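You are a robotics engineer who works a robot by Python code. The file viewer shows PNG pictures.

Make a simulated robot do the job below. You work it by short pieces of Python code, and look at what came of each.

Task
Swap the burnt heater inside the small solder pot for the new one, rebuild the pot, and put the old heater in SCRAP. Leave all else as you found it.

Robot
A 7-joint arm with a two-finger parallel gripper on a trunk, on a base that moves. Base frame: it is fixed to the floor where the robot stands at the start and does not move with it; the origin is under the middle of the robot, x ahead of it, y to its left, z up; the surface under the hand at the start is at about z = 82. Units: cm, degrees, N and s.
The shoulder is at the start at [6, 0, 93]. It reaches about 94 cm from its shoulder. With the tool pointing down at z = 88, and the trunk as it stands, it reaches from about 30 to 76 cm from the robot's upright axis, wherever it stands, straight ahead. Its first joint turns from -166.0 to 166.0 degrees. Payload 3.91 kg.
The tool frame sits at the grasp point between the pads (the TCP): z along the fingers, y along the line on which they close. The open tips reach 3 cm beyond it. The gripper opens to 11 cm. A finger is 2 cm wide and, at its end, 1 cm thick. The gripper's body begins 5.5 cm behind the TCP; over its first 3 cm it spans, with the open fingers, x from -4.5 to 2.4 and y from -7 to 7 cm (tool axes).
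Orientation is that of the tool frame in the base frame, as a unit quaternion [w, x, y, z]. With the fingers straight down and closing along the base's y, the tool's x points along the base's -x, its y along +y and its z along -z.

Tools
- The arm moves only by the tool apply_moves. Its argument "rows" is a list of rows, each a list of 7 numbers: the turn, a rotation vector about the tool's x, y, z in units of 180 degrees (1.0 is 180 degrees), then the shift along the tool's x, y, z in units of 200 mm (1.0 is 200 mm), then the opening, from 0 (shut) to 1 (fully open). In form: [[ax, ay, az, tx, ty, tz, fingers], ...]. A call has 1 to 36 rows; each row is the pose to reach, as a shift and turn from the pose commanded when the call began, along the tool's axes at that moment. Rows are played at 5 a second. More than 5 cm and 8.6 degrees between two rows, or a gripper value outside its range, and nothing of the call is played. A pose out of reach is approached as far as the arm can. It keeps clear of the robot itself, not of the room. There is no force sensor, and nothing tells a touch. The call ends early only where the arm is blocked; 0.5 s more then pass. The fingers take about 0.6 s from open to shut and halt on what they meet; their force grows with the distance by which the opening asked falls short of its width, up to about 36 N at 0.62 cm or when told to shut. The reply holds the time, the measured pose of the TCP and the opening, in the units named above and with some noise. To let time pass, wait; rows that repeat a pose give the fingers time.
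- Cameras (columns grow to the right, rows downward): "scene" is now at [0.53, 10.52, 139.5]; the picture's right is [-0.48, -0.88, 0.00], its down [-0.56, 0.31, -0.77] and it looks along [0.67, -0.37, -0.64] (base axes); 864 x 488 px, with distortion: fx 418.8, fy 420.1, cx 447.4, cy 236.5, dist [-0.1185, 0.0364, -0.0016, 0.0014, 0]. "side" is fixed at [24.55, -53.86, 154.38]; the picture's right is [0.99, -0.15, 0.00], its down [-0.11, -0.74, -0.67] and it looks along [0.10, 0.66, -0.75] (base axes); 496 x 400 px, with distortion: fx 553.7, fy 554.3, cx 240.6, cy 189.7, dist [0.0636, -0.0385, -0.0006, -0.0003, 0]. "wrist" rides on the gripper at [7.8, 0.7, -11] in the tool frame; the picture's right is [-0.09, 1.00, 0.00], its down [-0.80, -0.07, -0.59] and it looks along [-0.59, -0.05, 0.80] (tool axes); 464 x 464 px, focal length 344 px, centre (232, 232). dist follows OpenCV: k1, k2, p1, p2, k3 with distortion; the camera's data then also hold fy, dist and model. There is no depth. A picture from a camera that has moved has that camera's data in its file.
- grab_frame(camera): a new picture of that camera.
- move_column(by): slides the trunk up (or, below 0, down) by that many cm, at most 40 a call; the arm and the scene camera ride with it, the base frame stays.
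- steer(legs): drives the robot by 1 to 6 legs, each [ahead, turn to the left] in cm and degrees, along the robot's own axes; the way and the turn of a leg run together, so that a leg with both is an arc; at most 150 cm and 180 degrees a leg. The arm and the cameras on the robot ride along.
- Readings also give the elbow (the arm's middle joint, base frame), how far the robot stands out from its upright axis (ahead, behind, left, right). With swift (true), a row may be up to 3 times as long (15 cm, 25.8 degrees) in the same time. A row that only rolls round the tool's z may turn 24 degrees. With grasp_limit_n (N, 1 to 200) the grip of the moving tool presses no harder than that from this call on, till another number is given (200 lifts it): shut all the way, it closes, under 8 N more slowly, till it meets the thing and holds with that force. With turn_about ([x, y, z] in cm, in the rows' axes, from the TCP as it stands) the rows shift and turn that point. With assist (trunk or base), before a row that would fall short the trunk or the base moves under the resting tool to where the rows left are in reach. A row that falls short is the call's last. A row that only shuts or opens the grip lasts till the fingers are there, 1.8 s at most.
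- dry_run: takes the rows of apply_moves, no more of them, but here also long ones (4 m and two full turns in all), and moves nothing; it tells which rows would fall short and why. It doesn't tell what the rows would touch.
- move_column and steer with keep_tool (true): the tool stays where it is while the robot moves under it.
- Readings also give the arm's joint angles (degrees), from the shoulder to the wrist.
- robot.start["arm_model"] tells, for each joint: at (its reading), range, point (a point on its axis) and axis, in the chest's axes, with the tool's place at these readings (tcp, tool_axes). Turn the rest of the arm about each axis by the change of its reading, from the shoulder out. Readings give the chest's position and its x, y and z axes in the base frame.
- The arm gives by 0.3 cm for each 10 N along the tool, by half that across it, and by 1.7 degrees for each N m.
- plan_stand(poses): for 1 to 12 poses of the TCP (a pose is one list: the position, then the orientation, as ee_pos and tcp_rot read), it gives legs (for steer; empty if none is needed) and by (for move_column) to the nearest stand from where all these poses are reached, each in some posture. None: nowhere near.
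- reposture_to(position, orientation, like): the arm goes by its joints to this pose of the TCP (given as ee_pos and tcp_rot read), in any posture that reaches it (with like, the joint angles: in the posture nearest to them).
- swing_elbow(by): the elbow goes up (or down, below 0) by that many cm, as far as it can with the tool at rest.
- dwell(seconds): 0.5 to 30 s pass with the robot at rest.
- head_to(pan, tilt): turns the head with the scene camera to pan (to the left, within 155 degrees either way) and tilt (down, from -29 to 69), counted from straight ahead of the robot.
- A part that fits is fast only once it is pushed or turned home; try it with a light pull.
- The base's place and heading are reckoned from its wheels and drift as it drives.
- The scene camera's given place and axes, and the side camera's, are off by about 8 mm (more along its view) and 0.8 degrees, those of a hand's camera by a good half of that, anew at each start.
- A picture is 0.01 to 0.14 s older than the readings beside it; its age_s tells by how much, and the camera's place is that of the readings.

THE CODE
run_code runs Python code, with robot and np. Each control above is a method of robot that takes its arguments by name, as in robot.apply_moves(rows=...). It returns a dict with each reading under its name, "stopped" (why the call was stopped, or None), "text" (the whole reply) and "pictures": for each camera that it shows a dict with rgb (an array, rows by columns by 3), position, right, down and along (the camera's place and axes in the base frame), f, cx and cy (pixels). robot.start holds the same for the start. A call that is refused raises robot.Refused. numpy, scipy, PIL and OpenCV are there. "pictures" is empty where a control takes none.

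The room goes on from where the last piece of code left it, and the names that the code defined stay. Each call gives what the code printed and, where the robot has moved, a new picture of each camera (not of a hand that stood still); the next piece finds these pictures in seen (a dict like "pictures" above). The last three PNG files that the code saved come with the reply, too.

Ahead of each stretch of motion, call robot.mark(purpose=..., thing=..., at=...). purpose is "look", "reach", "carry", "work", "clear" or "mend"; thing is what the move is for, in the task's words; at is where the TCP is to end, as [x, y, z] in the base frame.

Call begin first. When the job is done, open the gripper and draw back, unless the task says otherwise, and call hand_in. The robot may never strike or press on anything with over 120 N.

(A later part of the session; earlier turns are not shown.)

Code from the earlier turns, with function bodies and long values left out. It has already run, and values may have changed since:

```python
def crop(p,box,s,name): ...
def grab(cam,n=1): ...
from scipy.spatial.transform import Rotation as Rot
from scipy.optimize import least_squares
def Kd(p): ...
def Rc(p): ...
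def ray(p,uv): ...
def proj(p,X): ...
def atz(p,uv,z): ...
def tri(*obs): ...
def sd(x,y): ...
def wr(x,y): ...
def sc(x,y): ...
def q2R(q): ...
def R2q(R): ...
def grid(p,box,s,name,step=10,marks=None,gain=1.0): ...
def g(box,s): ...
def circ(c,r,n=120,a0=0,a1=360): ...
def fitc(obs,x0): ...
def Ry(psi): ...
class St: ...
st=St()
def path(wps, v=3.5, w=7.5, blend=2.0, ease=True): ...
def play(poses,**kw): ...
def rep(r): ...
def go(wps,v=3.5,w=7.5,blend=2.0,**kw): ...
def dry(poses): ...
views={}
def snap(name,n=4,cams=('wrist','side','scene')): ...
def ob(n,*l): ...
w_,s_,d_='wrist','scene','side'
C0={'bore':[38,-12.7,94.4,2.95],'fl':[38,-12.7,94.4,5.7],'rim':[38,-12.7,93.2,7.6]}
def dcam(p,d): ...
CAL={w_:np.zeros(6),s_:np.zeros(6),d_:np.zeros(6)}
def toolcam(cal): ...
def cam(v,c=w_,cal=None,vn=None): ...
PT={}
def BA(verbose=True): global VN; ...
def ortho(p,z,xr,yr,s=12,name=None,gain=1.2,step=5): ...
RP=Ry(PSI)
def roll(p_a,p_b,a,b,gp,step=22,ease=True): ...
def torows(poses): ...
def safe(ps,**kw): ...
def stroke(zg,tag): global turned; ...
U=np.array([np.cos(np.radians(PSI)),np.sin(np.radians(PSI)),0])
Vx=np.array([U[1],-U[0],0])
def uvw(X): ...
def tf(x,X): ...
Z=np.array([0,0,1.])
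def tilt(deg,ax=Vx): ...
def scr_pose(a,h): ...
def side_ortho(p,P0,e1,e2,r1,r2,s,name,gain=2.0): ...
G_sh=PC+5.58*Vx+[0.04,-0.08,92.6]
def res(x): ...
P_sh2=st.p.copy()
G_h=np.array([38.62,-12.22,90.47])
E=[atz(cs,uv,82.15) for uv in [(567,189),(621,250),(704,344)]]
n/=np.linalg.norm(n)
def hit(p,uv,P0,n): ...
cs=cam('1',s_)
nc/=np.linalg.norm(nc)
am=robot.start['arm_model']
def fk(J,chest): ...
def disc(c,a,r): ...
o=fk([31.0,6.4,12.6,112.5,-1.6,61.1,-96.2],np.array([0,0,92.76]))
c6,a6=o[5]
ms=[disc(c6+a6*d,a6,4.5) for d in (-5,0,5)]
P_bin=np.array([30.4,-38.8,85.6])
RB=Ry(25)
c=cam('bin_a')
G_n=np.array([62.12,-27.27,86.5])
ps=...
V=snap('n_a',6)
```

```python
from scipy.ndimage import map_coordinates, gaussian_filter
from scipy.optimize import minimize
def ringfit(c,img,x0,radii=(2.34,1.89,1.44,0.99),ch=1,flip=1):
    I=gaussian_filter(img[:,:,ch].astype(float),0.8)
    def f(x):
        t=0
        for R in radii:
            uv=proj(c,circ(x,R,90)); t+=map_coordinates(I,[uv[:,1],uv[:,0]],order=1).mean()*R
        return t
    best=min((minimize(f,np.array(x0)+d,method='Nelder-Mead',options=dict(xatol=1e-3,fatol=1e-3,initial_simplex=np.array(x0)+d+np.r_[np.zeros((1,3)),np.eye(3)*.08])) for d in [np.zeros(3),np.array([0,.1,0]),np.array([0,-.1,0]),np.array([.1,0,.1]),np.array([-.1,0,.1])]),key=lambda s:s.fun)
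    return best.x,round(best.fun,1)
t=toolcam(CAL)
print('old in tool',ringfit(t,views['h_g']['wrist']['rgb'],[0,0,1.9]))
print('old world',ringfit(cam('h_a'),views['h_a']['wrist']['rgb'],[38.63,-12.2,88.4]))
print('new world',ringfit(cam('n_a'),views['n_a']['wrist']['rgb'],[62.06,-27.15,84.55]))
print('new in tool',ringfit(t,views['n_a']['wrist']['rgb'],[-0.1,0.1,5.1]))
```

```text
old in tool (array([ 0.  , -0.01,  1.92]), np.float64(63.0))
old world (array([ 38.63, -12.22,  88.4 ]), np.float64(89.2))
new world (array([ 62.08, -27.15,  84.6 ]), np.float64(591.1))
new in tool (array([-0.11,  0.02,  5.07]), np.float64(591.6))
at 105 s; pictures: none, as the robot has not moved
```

```python
G_n=st.p+RP@np.array([-0.11,0.03,3.15]); print(G_n)
robot.mark(purpose='reach',thing='new heater',at=G_n.tolist())
r=safe(path([(G_n,RP,6.6,1.6)])+[(G_n,RP,0.0)]); V=snap('n_g',4)
print('in tool',ringfit(t,V['wrist']['rgb'],[0,0,1.9]))
robot.mark(purpose='carry',thing='new heater',at=(G_n+[0,0,2]).tolist())
r=safe(path([(G_n+[0,0,2.0],RP,None,0.8)])); V=snap('n_up',4)
print('in tool',ringfit(t,V['wrist']['rgb'],[0,0,1.9]))
grid(V['wrist'],(120,60,340,280),5,'a.png',gain=1.2)
grid(V['scene'],(440,185,500,245),12,'b.png',gain=1.3)
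```

```text
[ 62.11 -27.16  86.55]
t 106.8 cmd [ 62.11 -27.16  86.55] err [ 0.09  0.02 -0.08] rot [ 0.23 -0.1  -0.11] w 5.25 stop None J [30.6, 43.7, 8.2, 70.9, -6.0, 65.8, -100.6] chest [0.04, 0.01, 92.73]
in tool (array([ 0.03, -0.01,  1.84]), np.float64(488.2))
t 108.0 cmd [ 62.11 -27.16  88.55] err [ 0.04 -0.01 -0.02] rot [ 0.23 -0.1  -0.11] w 5.25 stop None J [30.6, 42.7, 8.4, 69.4, -5.8, 68.3, -100.7] chest [0.04, 0.01, 92.73]
in tool (array([ 0.03, -0.01,  1.84]), np.float64(486.7))
at 108 s; pictures: scene, wrist, side, a.png, b.png
```

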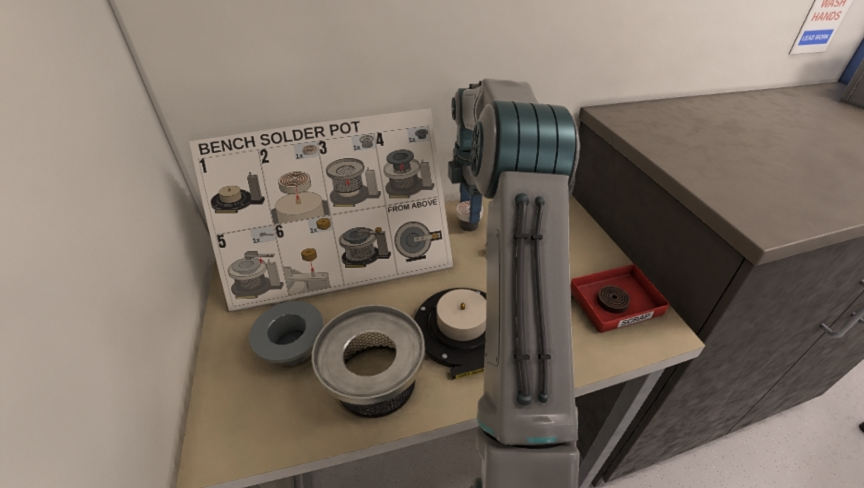

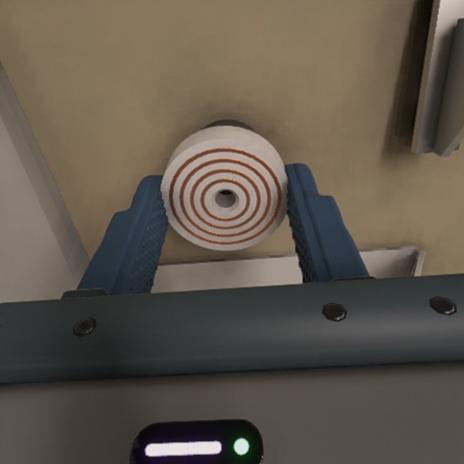

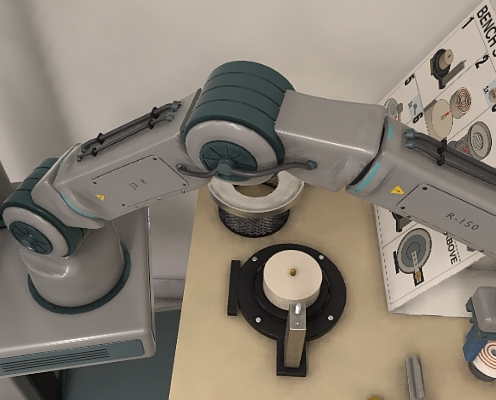

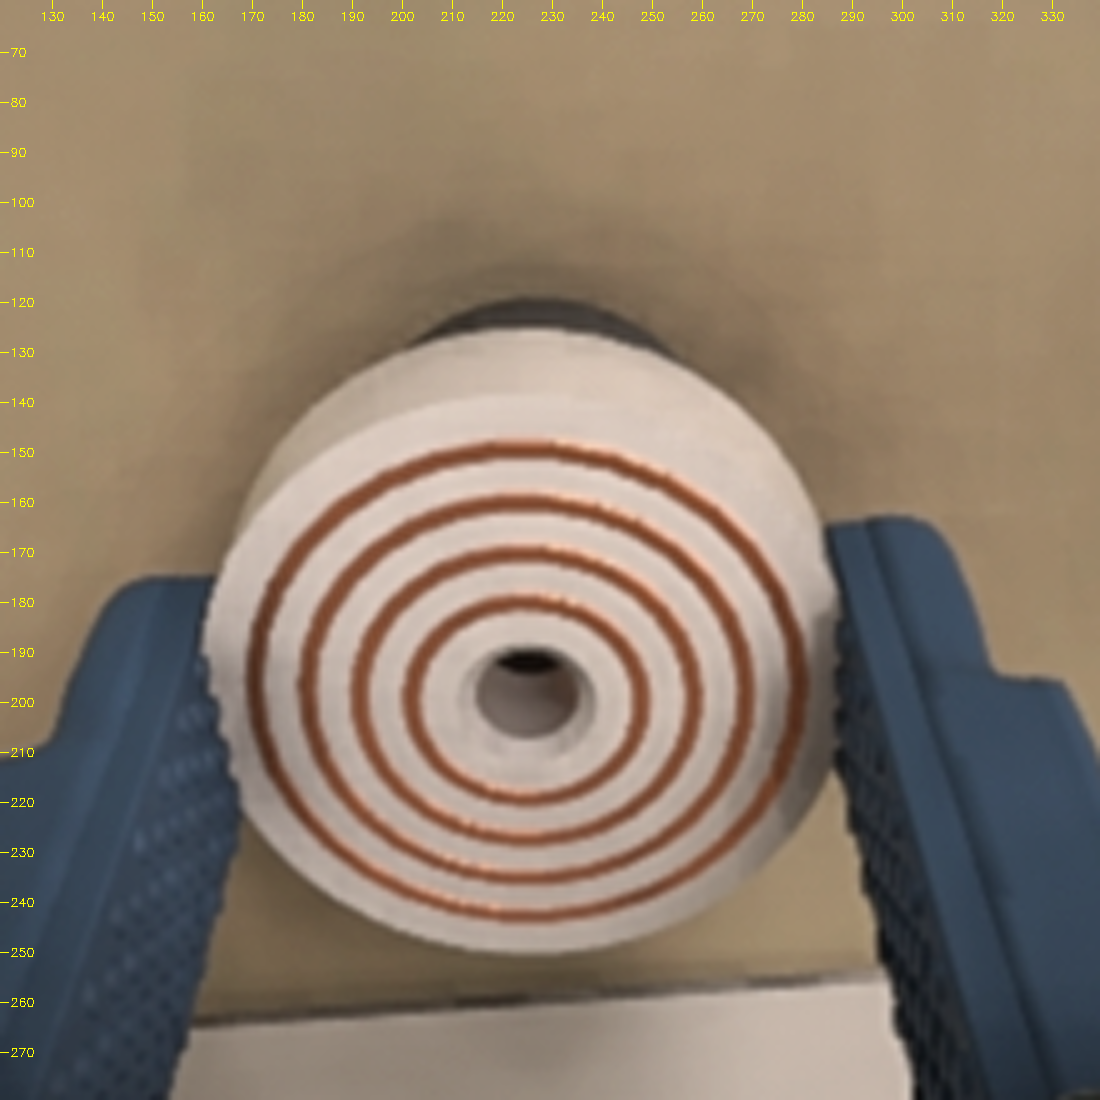

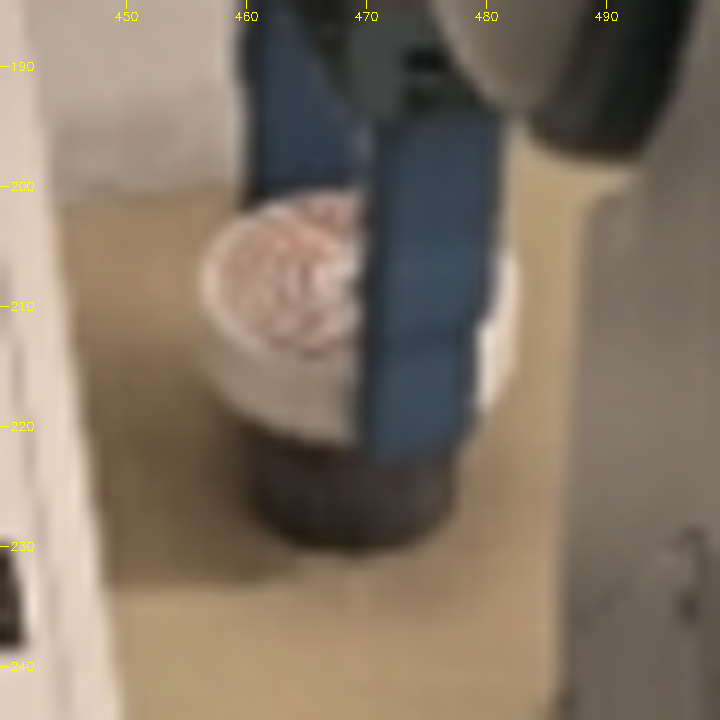

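```python
S_h=np.array([38.62,-12.2,90.39])
robot.mark(purpose='carry',thing='new heater',at=S_h.tolist())
ps=path([([60.5,-27.2,91.5],None,None,2.5),([51,-24.5,94.5],None,None),([41,-14.5,95],None,None),(S_h+[0,0,3.4],None,None,2.0),(S_h+[0,0,1.7],None,None,1.3)])
print(len(ps)); r=safe(ps); V=snap('n_o',6)
def blob(img,uv,rad=11,ch=None):
    u,v=uv; x0,y0=int(round(u))-rad,int(round(v))-rad; a=img[max(y0,0):y0+2*rad+1,max(x0,0):x0+2*rad+1].astype(float).mean(2)
    lo=np.percentile(a,15); hi=np.percentile(a,90); w=np.clip((a-lo)/(hi-lo)*2-.5,0,1); yy,xx=np.indices(a.shape)
    return np.array([max(x0,0)+(xx*w).sum()/w.sum(),max(y0,0)+(yy*w).sum()/w.sum()])
def locate(v,names=('scrN','scrF'),verbose=True):
    c=cam(v,vn={}); obs=[]
    for n in names:
        uv=proj(c,PT[n])[0]; b=blob(views[v]['wrist']['rgb'],blob(views[v]['wrist']['rgb'],uv)); obs.append((n,b))
    def res(x):
        c=cam(v,vn={v:x}); return np.r_[np.concatenate([proj(c,PT[n])[0]-b for n,b in obs])/.3,x/[.08,.08,.08,.15,.15,.15]]
    s=least_squares(res,np.zeros(6)); p=views[v]['pm']+s.x[:3]
    if verbose: print(v,'tcp',p,'d',s.x,'obs',[b for n,b in obs],'res',s.fun[:2*len(names)]*.3)
    return p
for v in ('h_a','h_g','h_p','n_o'): locate(v)
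print('in tool',ringfit(t,V['wrist']['rgb'],[0,0,1.9]))
c=cam('n_o')
grid(V['wrist'],(90,10,370,270),4,'a.png',gain=1.2,marks=[proj(c,circ(C0['ped'][:3],C0['ped'][3]))])
```

```text
13
t 111.0 cmd [ 38.62 -12.2   92.09] err [ 0.02  0.05 -0.19] rot [ 0.16 -0.02 -0.11] w 5.25 stop None J [32.4, 1.5, 11.9, 126.1, -0.1, 52.4, -98.9] chest [0.04, 0.01, 92.73]
h_a tcp [ 38.68 -12.43  93.68] d [-0.02  0.09  0.02  0.05  0.03 -0.1 ] obs [array([307.96,  24.02]), array([122.02,  61.37])] res [ 0.05  0.12 -0.02 -0.07]
h_g tcp [ 38.67 -12.16  90.34] d [ 0.03 -0.08  0.03 -0.04 -0.01 -0.09] obs [array([319.8 ,  26.53]), array([101.46,  70.04])] res [ 0.04  0.07 -0.08 -0.1 ]
h_p tcp [ 38.64 -12.24  91.07] d [-0.01 -0.13 -0.03 -0.05  0.02 -0.09] obs [array([316.09,  26.94]), array([106.05,  68.84])] res [-0.01  0.05 -0.01 -0.14]
n_o tcp [ 38.68 -12.19  91.98] d [ 0.04 -0.04  0.08 -0.05 -0.02 -0.09] obs [array([312.49,  22.51]), array([111.16,  63.97])] res [ 0.11  0.08 -0.15 -0.07]
in tool (array([ 0.03, -0.01,  1.84]), np.float64(564.7))
at 111 s; pictures: scene, wrist, side, a.png
```

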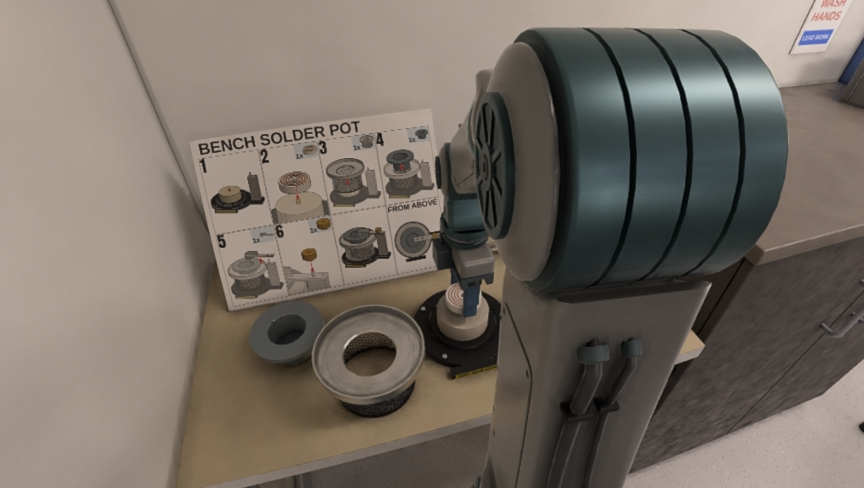

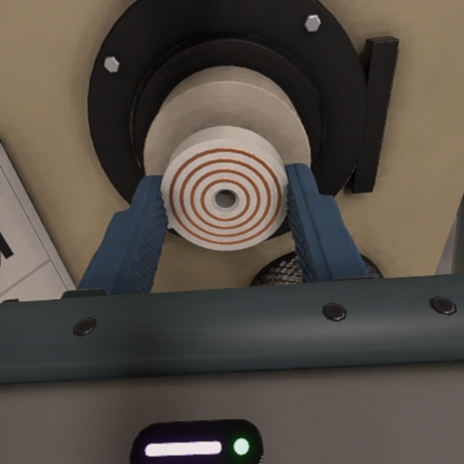

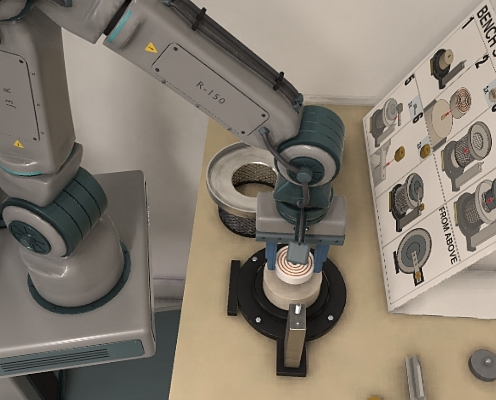

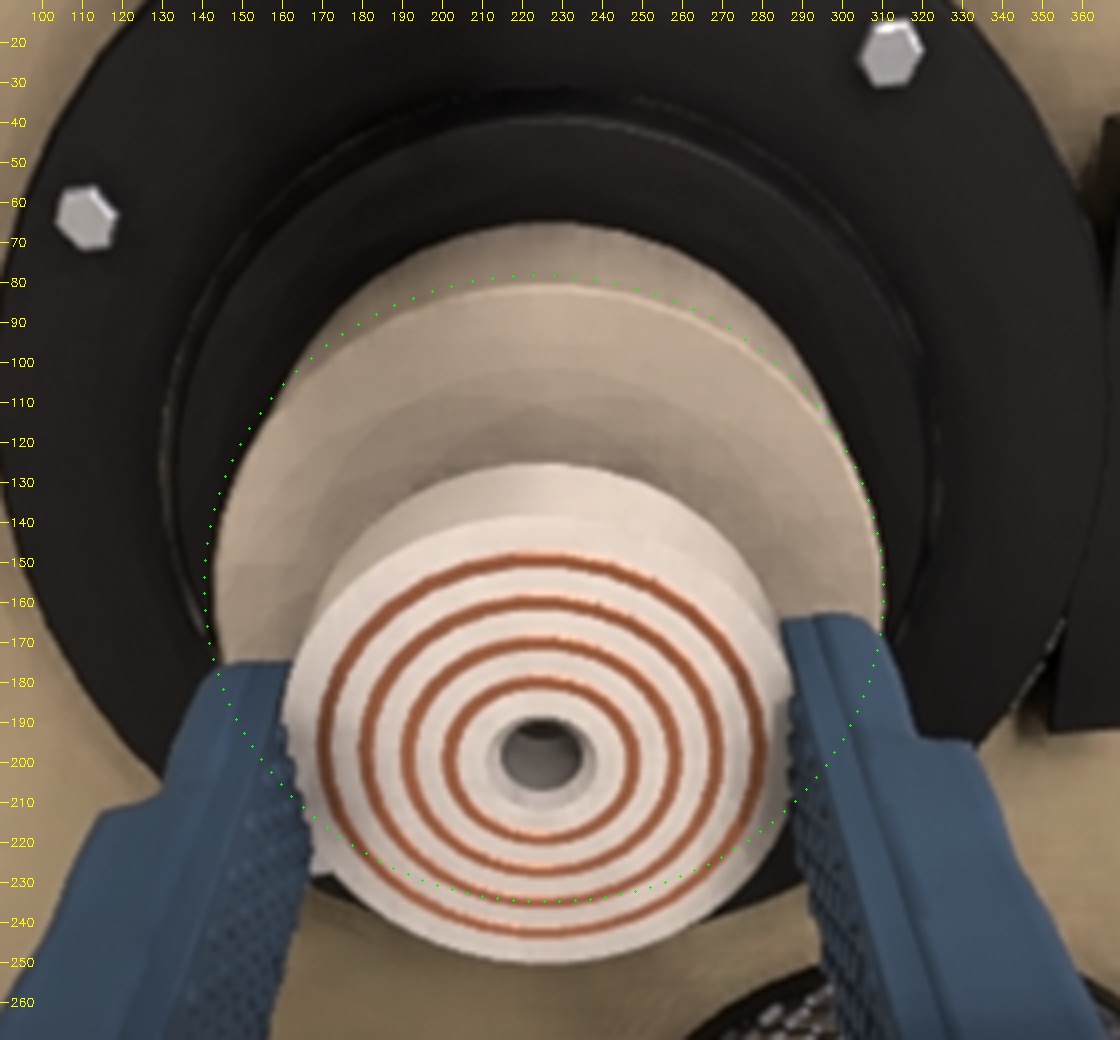

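```python
S_h=np.array([38.61,-12.17,90.37])
robot.mark(purpose='work',thing='new heater: press it onto its pin',at=S_h.tolist())
ps=[(S_h+[0,0,h],RP,0.0) for h in (1.4,1.0,0.6,0.25,-0.05,-0.35,-0.6)]
r=safe(ps); V=snap('n_s',6); locate('n_s')
print('in tool',ringfit(t,V['wrist']['rgb'],[0,0,1.9]))
a=views['h_g']['wrist']['rgb']; grid(np.hstack([a[10:270,90:370],V['wrist']['rgb'][10:270,90:370]]),(0,0,560,260),2.5,'a.png',step=0,gain=1.2)
```

```text
t 112.5 cmd [ 38.61 -12.17  89.77] err [-0.07  0.03  0.44] rot [ 0.23 -0.1  -0.11] w 5.25 stop None J [32.1, 3.2, 11.9, 127.6, -0.6, 49.2, -98.3] chest [-0.02, 0.04, 92.77]
n_s tcp [ 38.63 -12.17  90.24] d [ 0.09 -0.03  0.03 -0.02 -0.03 -0.07] obs [array([318.99,  26.26]), array([99.59, 70.94])] res [ 0.01  0.08 -0.08 -0.07]
in tool (array([ 0.03, -0.01,  1.84]), np.float64(527.2))
at 113 s; pictures: scene, wrist, side, a.png
```

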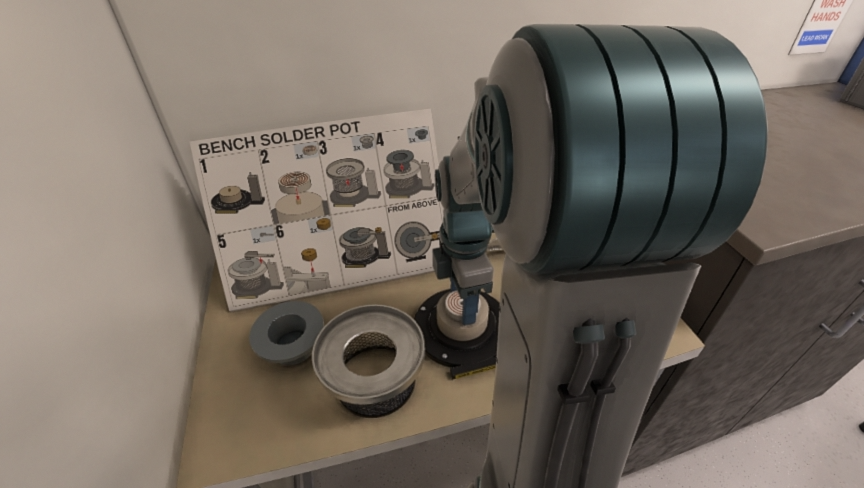

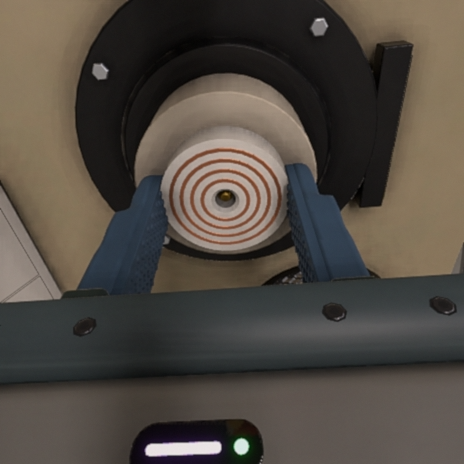

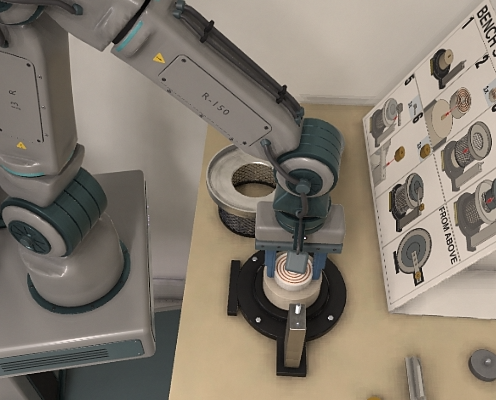

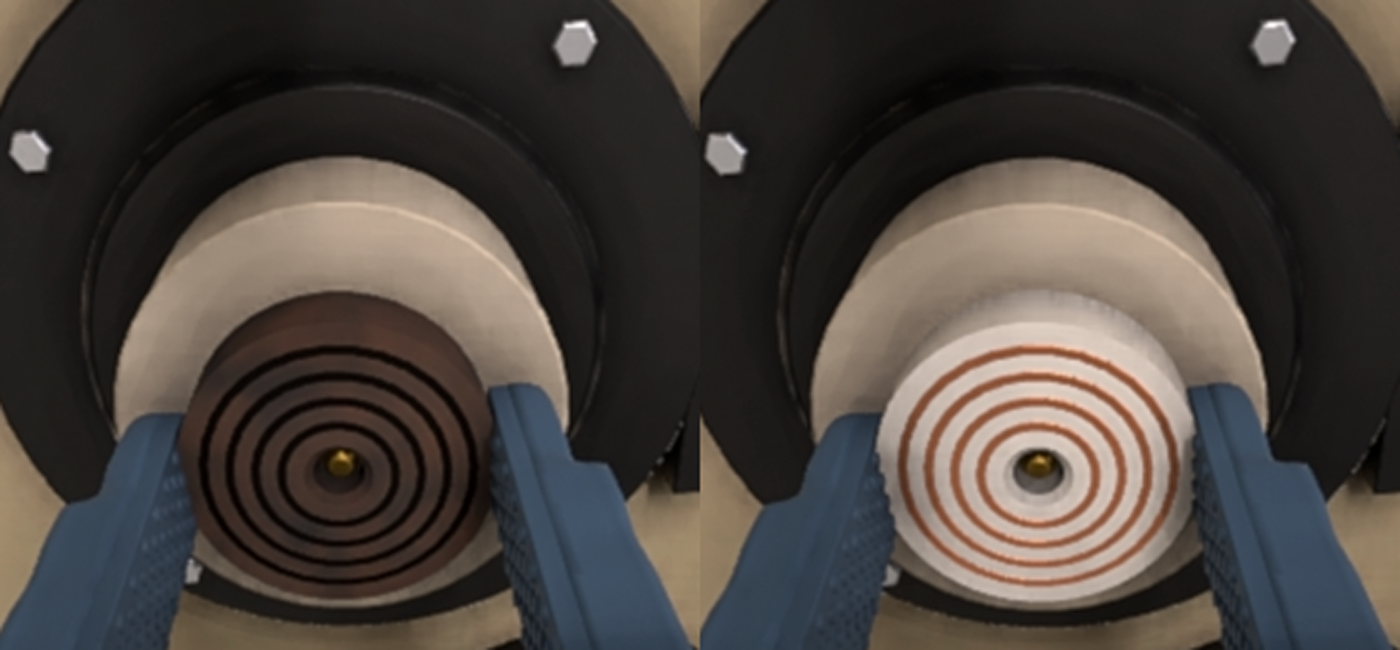

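```python
robot.mark(purpose='work',thing='new heater: check the fit with a light pull',at=(S_h+[0,0,.2]).tolist())
r=safe([(S_h+[0,0,-.15],RP,0.0),(S_h+[0,0,.1],RP,0.0),(S_h+[0,0,.2],RP,0.0)]); V=snap('n_c',6); locate('n_c')
print('in tool',ringfit(t,V['wrist']['rgb'],[0,0,1.9]))
a=views['n_s']['wrist']['rgb']; grid(np.hstack([a[110:260,150:300],V['wrist']['rgb'][110:260,150:300]]),(0,0,300,150),5,'a.png',step=0,gain=1.1)
```

```text
t 113.4 cmd [ 38.61 -12.17  90.57] err [-0.02  0.03 -0.07] rot [ 0.23 -0.1  -0.11] w 5.25 stop None J [32.1, 2.8, 11.8, 127.5, -0.5, 49.7, -98.4] chest [0.03, 0.02, 92.73]
n_c tcp [ 38.64 -12.15  90.53] d [ 0.05 -0.01  0.03 -0.01 -0.01 -0.08] obs [array([317.75,  25.08]), array([101.35,  69.28])] res [ 0.03  0.08 -0.06 -0.07]
in tool (array([ 0.03, -0.01,  1.84]), np.float64(551.2))
at 113 s; pictures: scene, wrist, side, a.png
```

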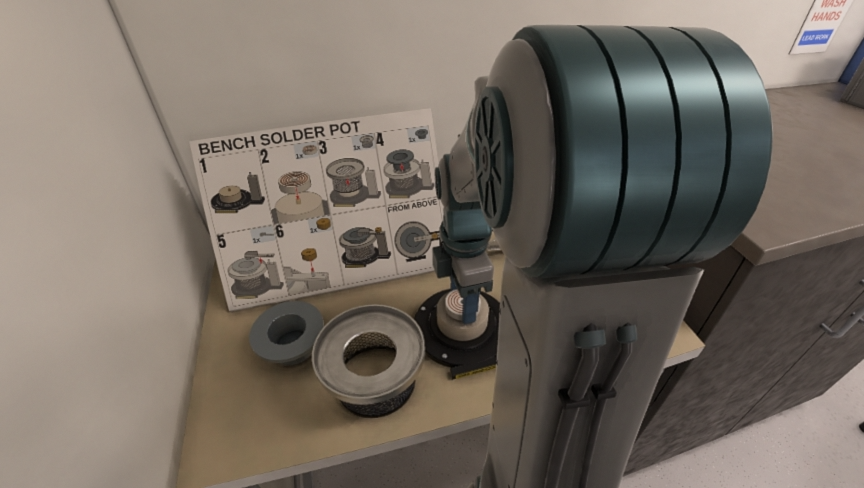

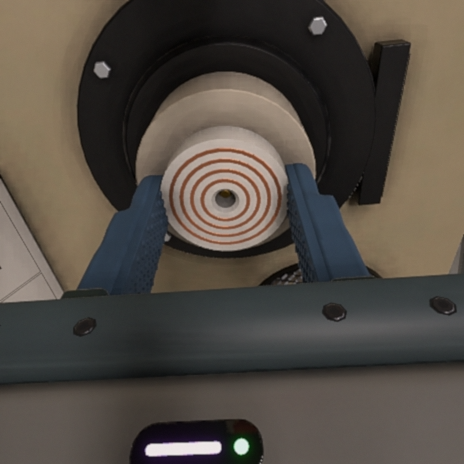

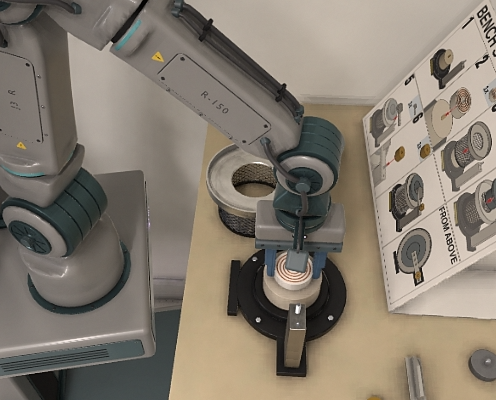

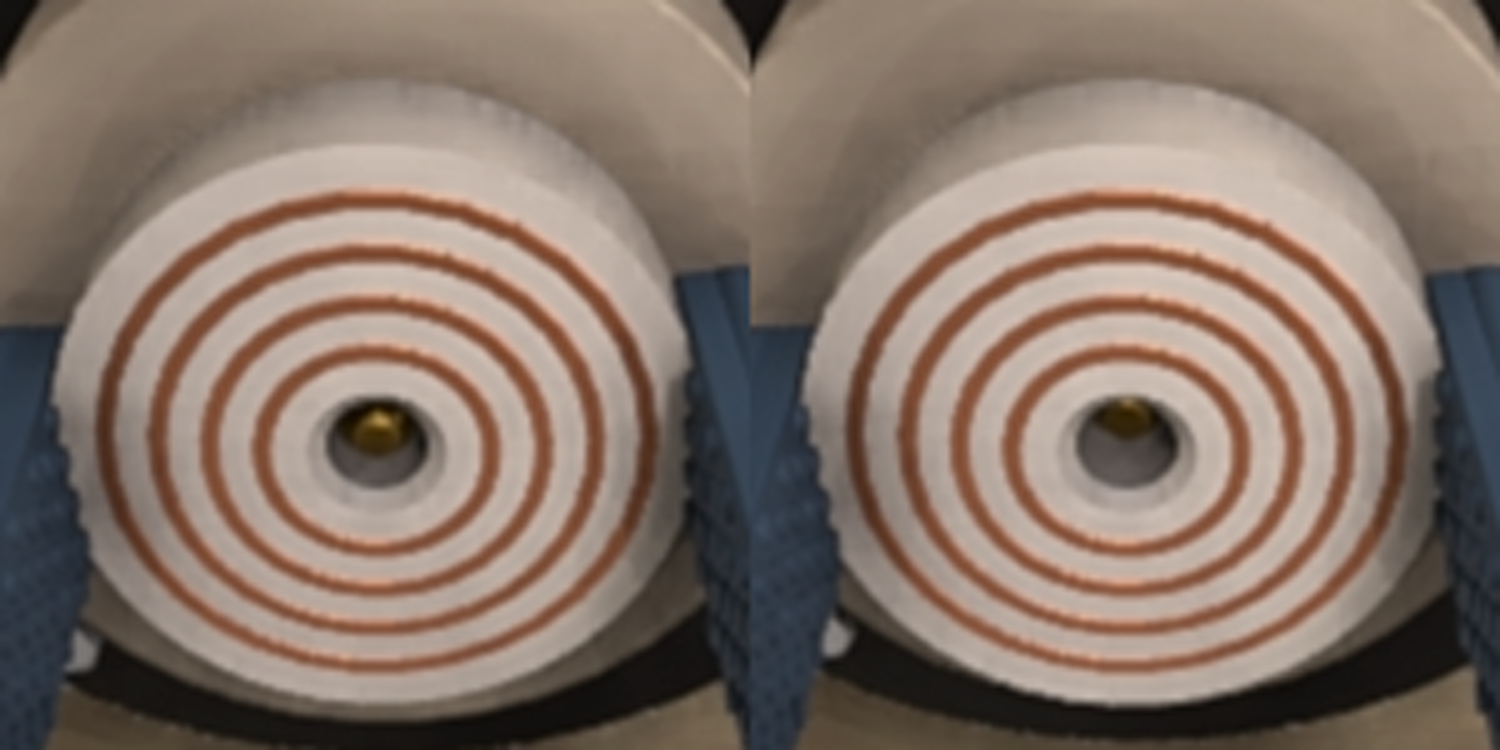

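```python
robot.mark(purpose='work',thing='new heater: lift it clear and press it home again',at=S_h.tolist())
ps=[(S_h+[0,0,h],RP,0.0) for h in (0.8,1.4,1.5,1.1,0.5,0.0,-0.5,-0.9,-1.15)]
r=safe(ps); V=snap('n_s2',6); z2=locate('n_s2')[2]; q=ringfit(t,V['wrist']['rgb'],[0,0,1.85])[0]; print('in tool',q,'top',z2-q[2])
```

```text
t 115.4 cmd [ 38.61 -12.17  89.22] err [-0.08  0.11  0.89] rot [ 0.23 -0.1  -0.11] w 5.25 stop None J [31.9, 3.4, 11.7, 127.6, -0.6, 49.2, -98.3] chest [-0.17, -0.0, 92.88]
n_s2 tcp [ 38.59 -12.11  90.23] d [ 0.06 -0.05  0.12 -0.06 -0.03 -0.07] obs [array([317.98,  25.18]), array([98.36, 69.98])] res [ 0.11  0.06 -0.17 -0.04]
in tool [ 0.03 -0.01  1.84] top 88.38227161922688
at 115 s; pictures: scene, wrist, side
```

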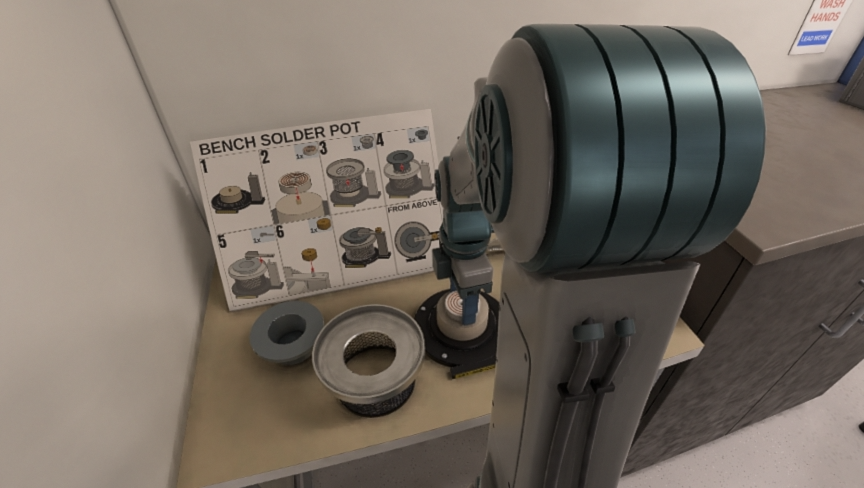

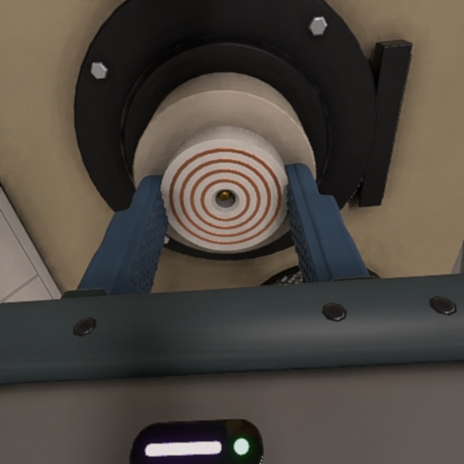

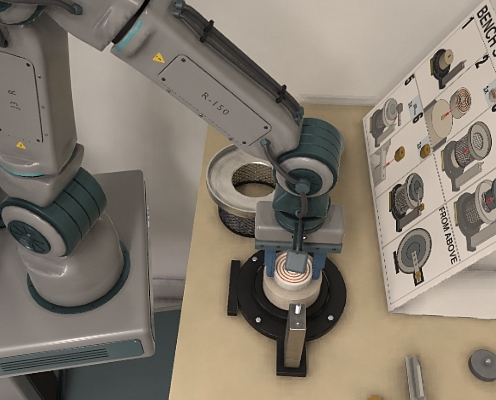

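```python
robot.mark(purpose='work',thing='new heater: check the fit with a light pull',at=(S_h+[0,0,.05]).tolist())
r=safe([(S_h+[0,0,h],RP,0.0) for h in (-.5,-.1,0.05)]); V=snap('n_c2',6); z2=locate('n_c2')[2]; q=ringfit(t,V['wrist']['rgb'],[0,0,1.85])[0]; print('in tool',q,'top',z2-q[2])
grid(np.hstack([views[k]['wrist']['rgb'][175:220,203:248] for k in ('h_g','n_s','n_c','n_s2','n_c2')]),(0,0,225,45),7,'a.png',step=0,gain=1.2)
```

```text
t 116.2 cmd [ 38.61 -12.17  90.42] err [-0.08  0.11 -0.29] rot [ 0.23 -0.1  -0.11] w 5.25 stop None J [31.8, 3.0, 11.6, 127.7, -0.5, 49.3, -98.4] chest [-0.01, 0.01, 92.91]
n_c2 tcp [ 38.59 -12.11  90.23] d [ 0.06 -0.05  0.1  -0.05 -0.02 -0.08] obs [array([317.84,  25.08]), array([98.29, 69.96])] res [ 0.1   0.08 -0.16 -0.05]
in tool [ 0.03 -0.01  1.84] top 88.39414935251725
at 116 s; pictures: scene, wrist, side, a.png
```

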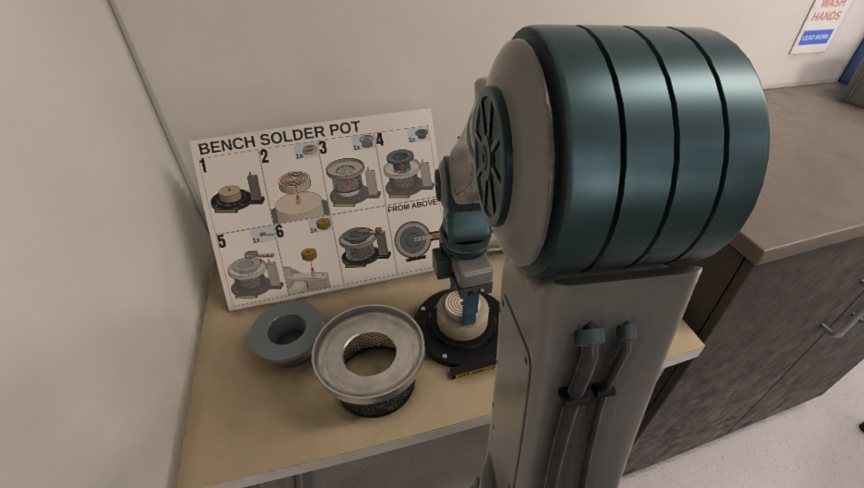

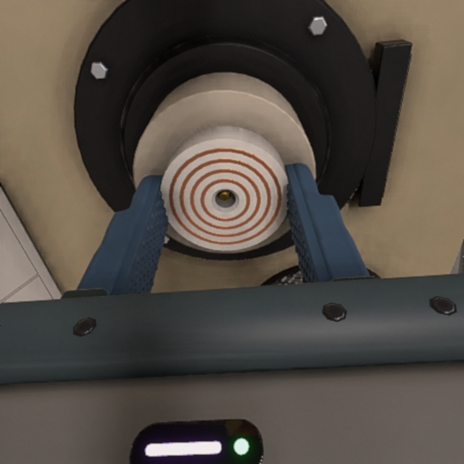

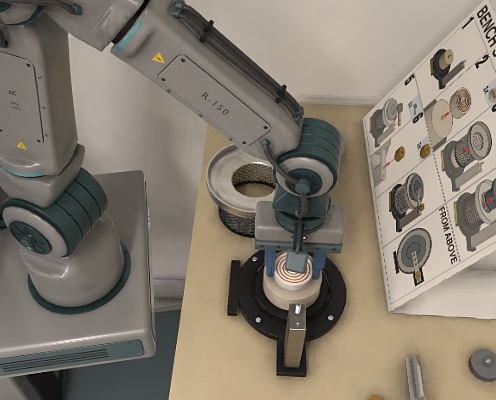

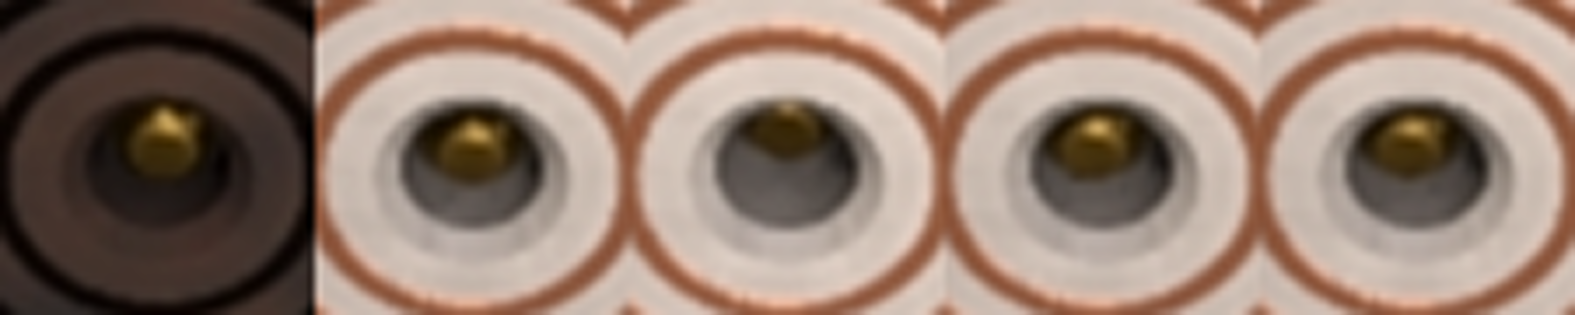

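```python
robot.mark(purpose='clear',thing='new heater',at=(S_h+[0,0,4]).tolist())
r=play([(S_h+[0,0,-.05],RP,6.6/11)]); V=snap('n_rel',3)
Gs=P_sh2+[0,0,-0.03]
robot.mark(purpose='reach',thing='shell',at=Gs.tolist())
ps=path([(S_h+[0,0,4.0],None,None,2.2),([40,-4.5,96.8],None,5.8),(Gs+[0,-0.3,4.8],None,5.3),(Gs+[0,0,2.5],None,5.3,2.0),(Gs,None,5.3,1.5)])
r=safe(ps+[(Gs,RP,0.0)]); V=snap('sh_g2',4)
def cmp(a,b,box,s,name,gain=1.3):
    A=views[a]['wrist']['rgb'].mean(2); B=views[b]['wrist']['rgb'].mean(2)
    grid(np.dstack([A,B,B]).astype(np.uint8),box,s,name,gain=gain,step=20)
cmp('sh_g','sh_g2',(110,0,464,300),4,'a.png')
grid(views['n_rel']['wrist'],(90,10,370,270),3,'b.png',gain=1.2,step=0)
```

```text
t 116.7 cmd [ 38.61 -12.17  90.32] err [ 0.01  0.11 -0.08] rot [ 0.23 -0.1  -0.11] w 6.67 stop None J [31.8, 2.9, 11.6, 127.7, -0.5, 49.4, -98.4] chest [-0.01, 0.01, 92.94]
t 120.2 cmd [41.3   3.4  91.37] err [ 0.01 -0.01 -0.06] rot [ 0.1   0.23 -0.11] w 3.98 stop None J [17.8, 3.3, 24.0, 125.6, -1.5, 51.4, -71.4] chest [-0.02, 0.01, 92.94]
at 120 s; pictures: scene, wrist, side, a.png, b.png
```

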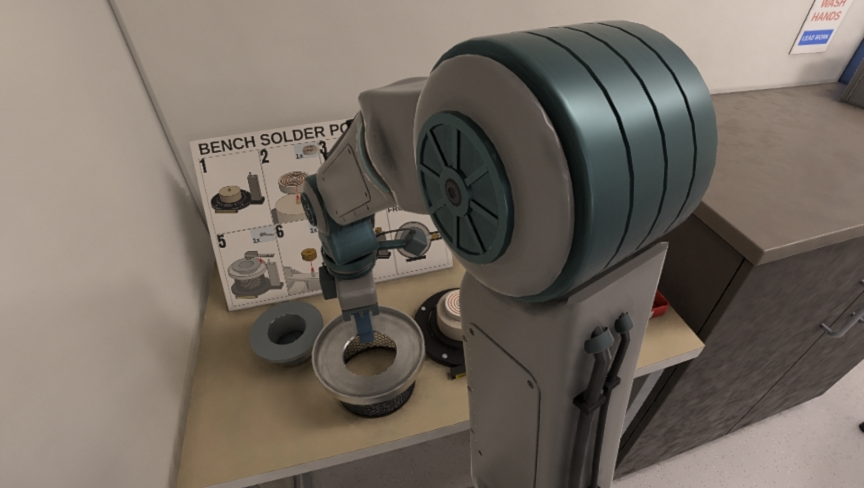

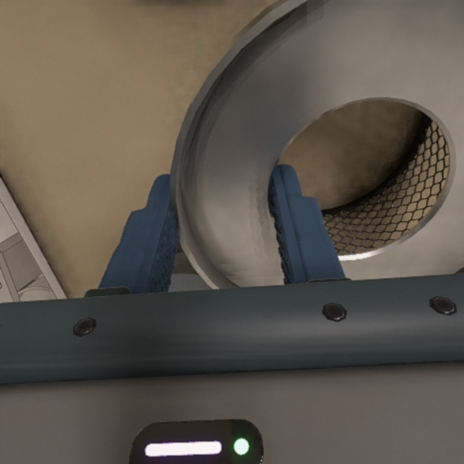

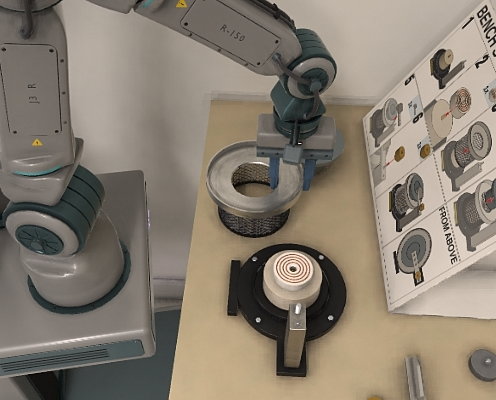

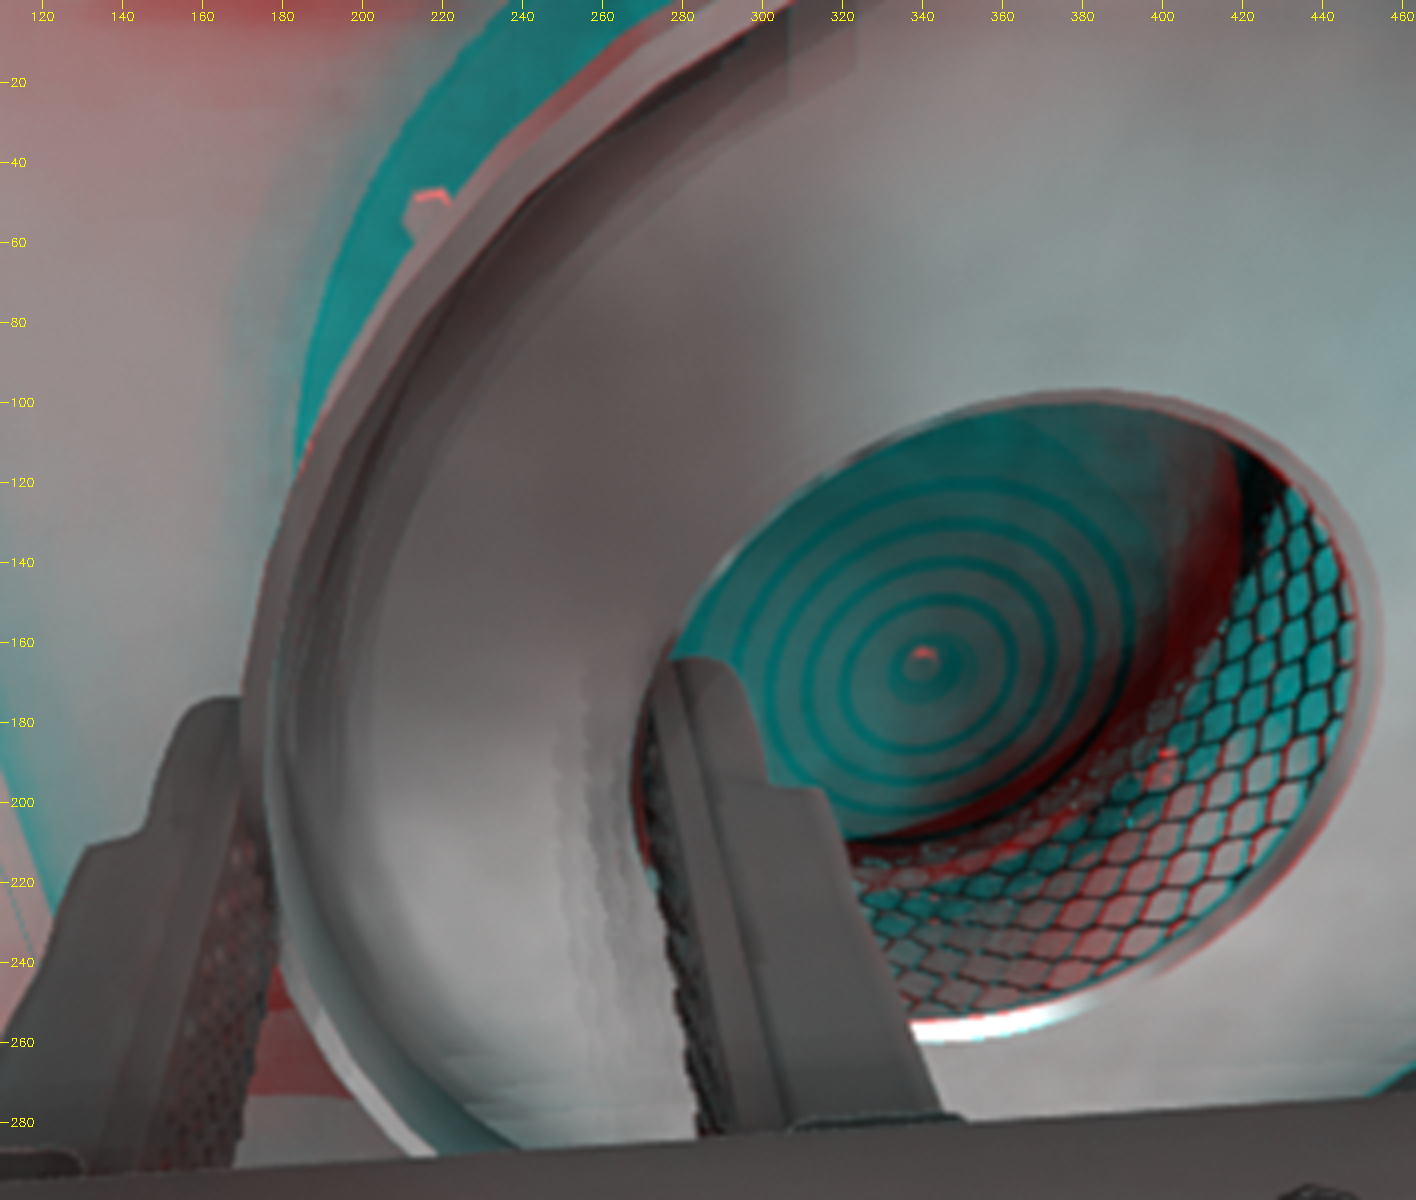

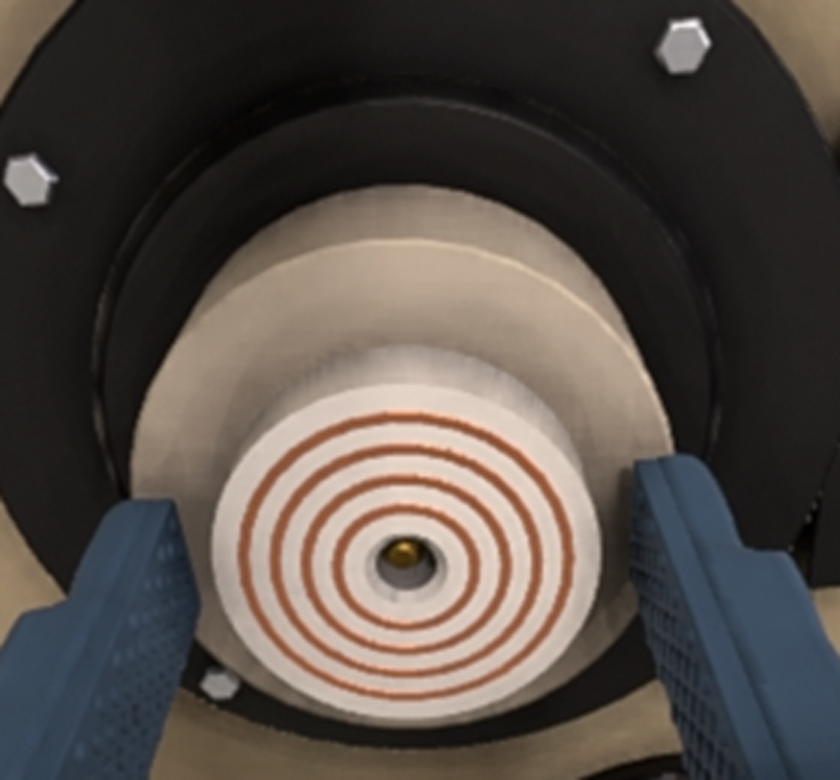

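```python
robot.mark(purpose='carry',thing='shell',at=G_sh.tolist())
ps=path([(Gs+[0,0,5.5],None,None,2.2),([41.8,0.5,100.0],None,None),(G_sh+[-0.3,1.8,7.6],None,None),(G_sh+[0,0,5.5],None,None,2.0),(G_sh+[0,0,1.6],None,None,1.6)],v=2.8)
print(len(ps)); r=safe(ps); V=snap('sh_o',4)
cmp('sh_p','sh_o',(110,0,464,300),3,'a.png')
cs=cam('sh_o',s_); cd=cam('sh_o',d_); zb=83.3+1.6
grid(V['side'],(220,200,360,350),7,'b.png',gain=1.5,marks=[proj(cd,circ([38.62,-12.25,zb],6.1))])
print('heater in tool now',ringfit(t,V['wrist']['rgb'],[0,5.55,5.7],radii=(1.44,.99)),'at grasp',ringfit(t,views['sh_g']['wrist']['rgb'],[0,5.55,4.1],radii=(1.89,1.44,.99)),ringfit(t,views['sh_p']['wrist']['rgb'],[0,5.55,4.7],radii=(1.89,1.44,.99)))
```

```text
14
t 123.4 cmd [ 44.1  -13.46  94.2 ] err [ 0.09 -0.11 -0.12] rot [ 0.06 -0.25 -0.11] w 3.98 stop None J [28.7, 7.7, 9.9, 114.7, -1.4, 57.5, -96.6] chest [-0.0, -0.0, 92.94]
heater in tool now (array([-0.17,  5.72,  5.56]), np.float64(199.7)) at grasp (array([-0.1 ,  5.58,  4.17]), np.float64(41.3)) (array([-0.1 ,  5.62,  4.59]), np.float64(37.1))
at 123 s; pictures: scene, wrist, side, a.png, b.png
```

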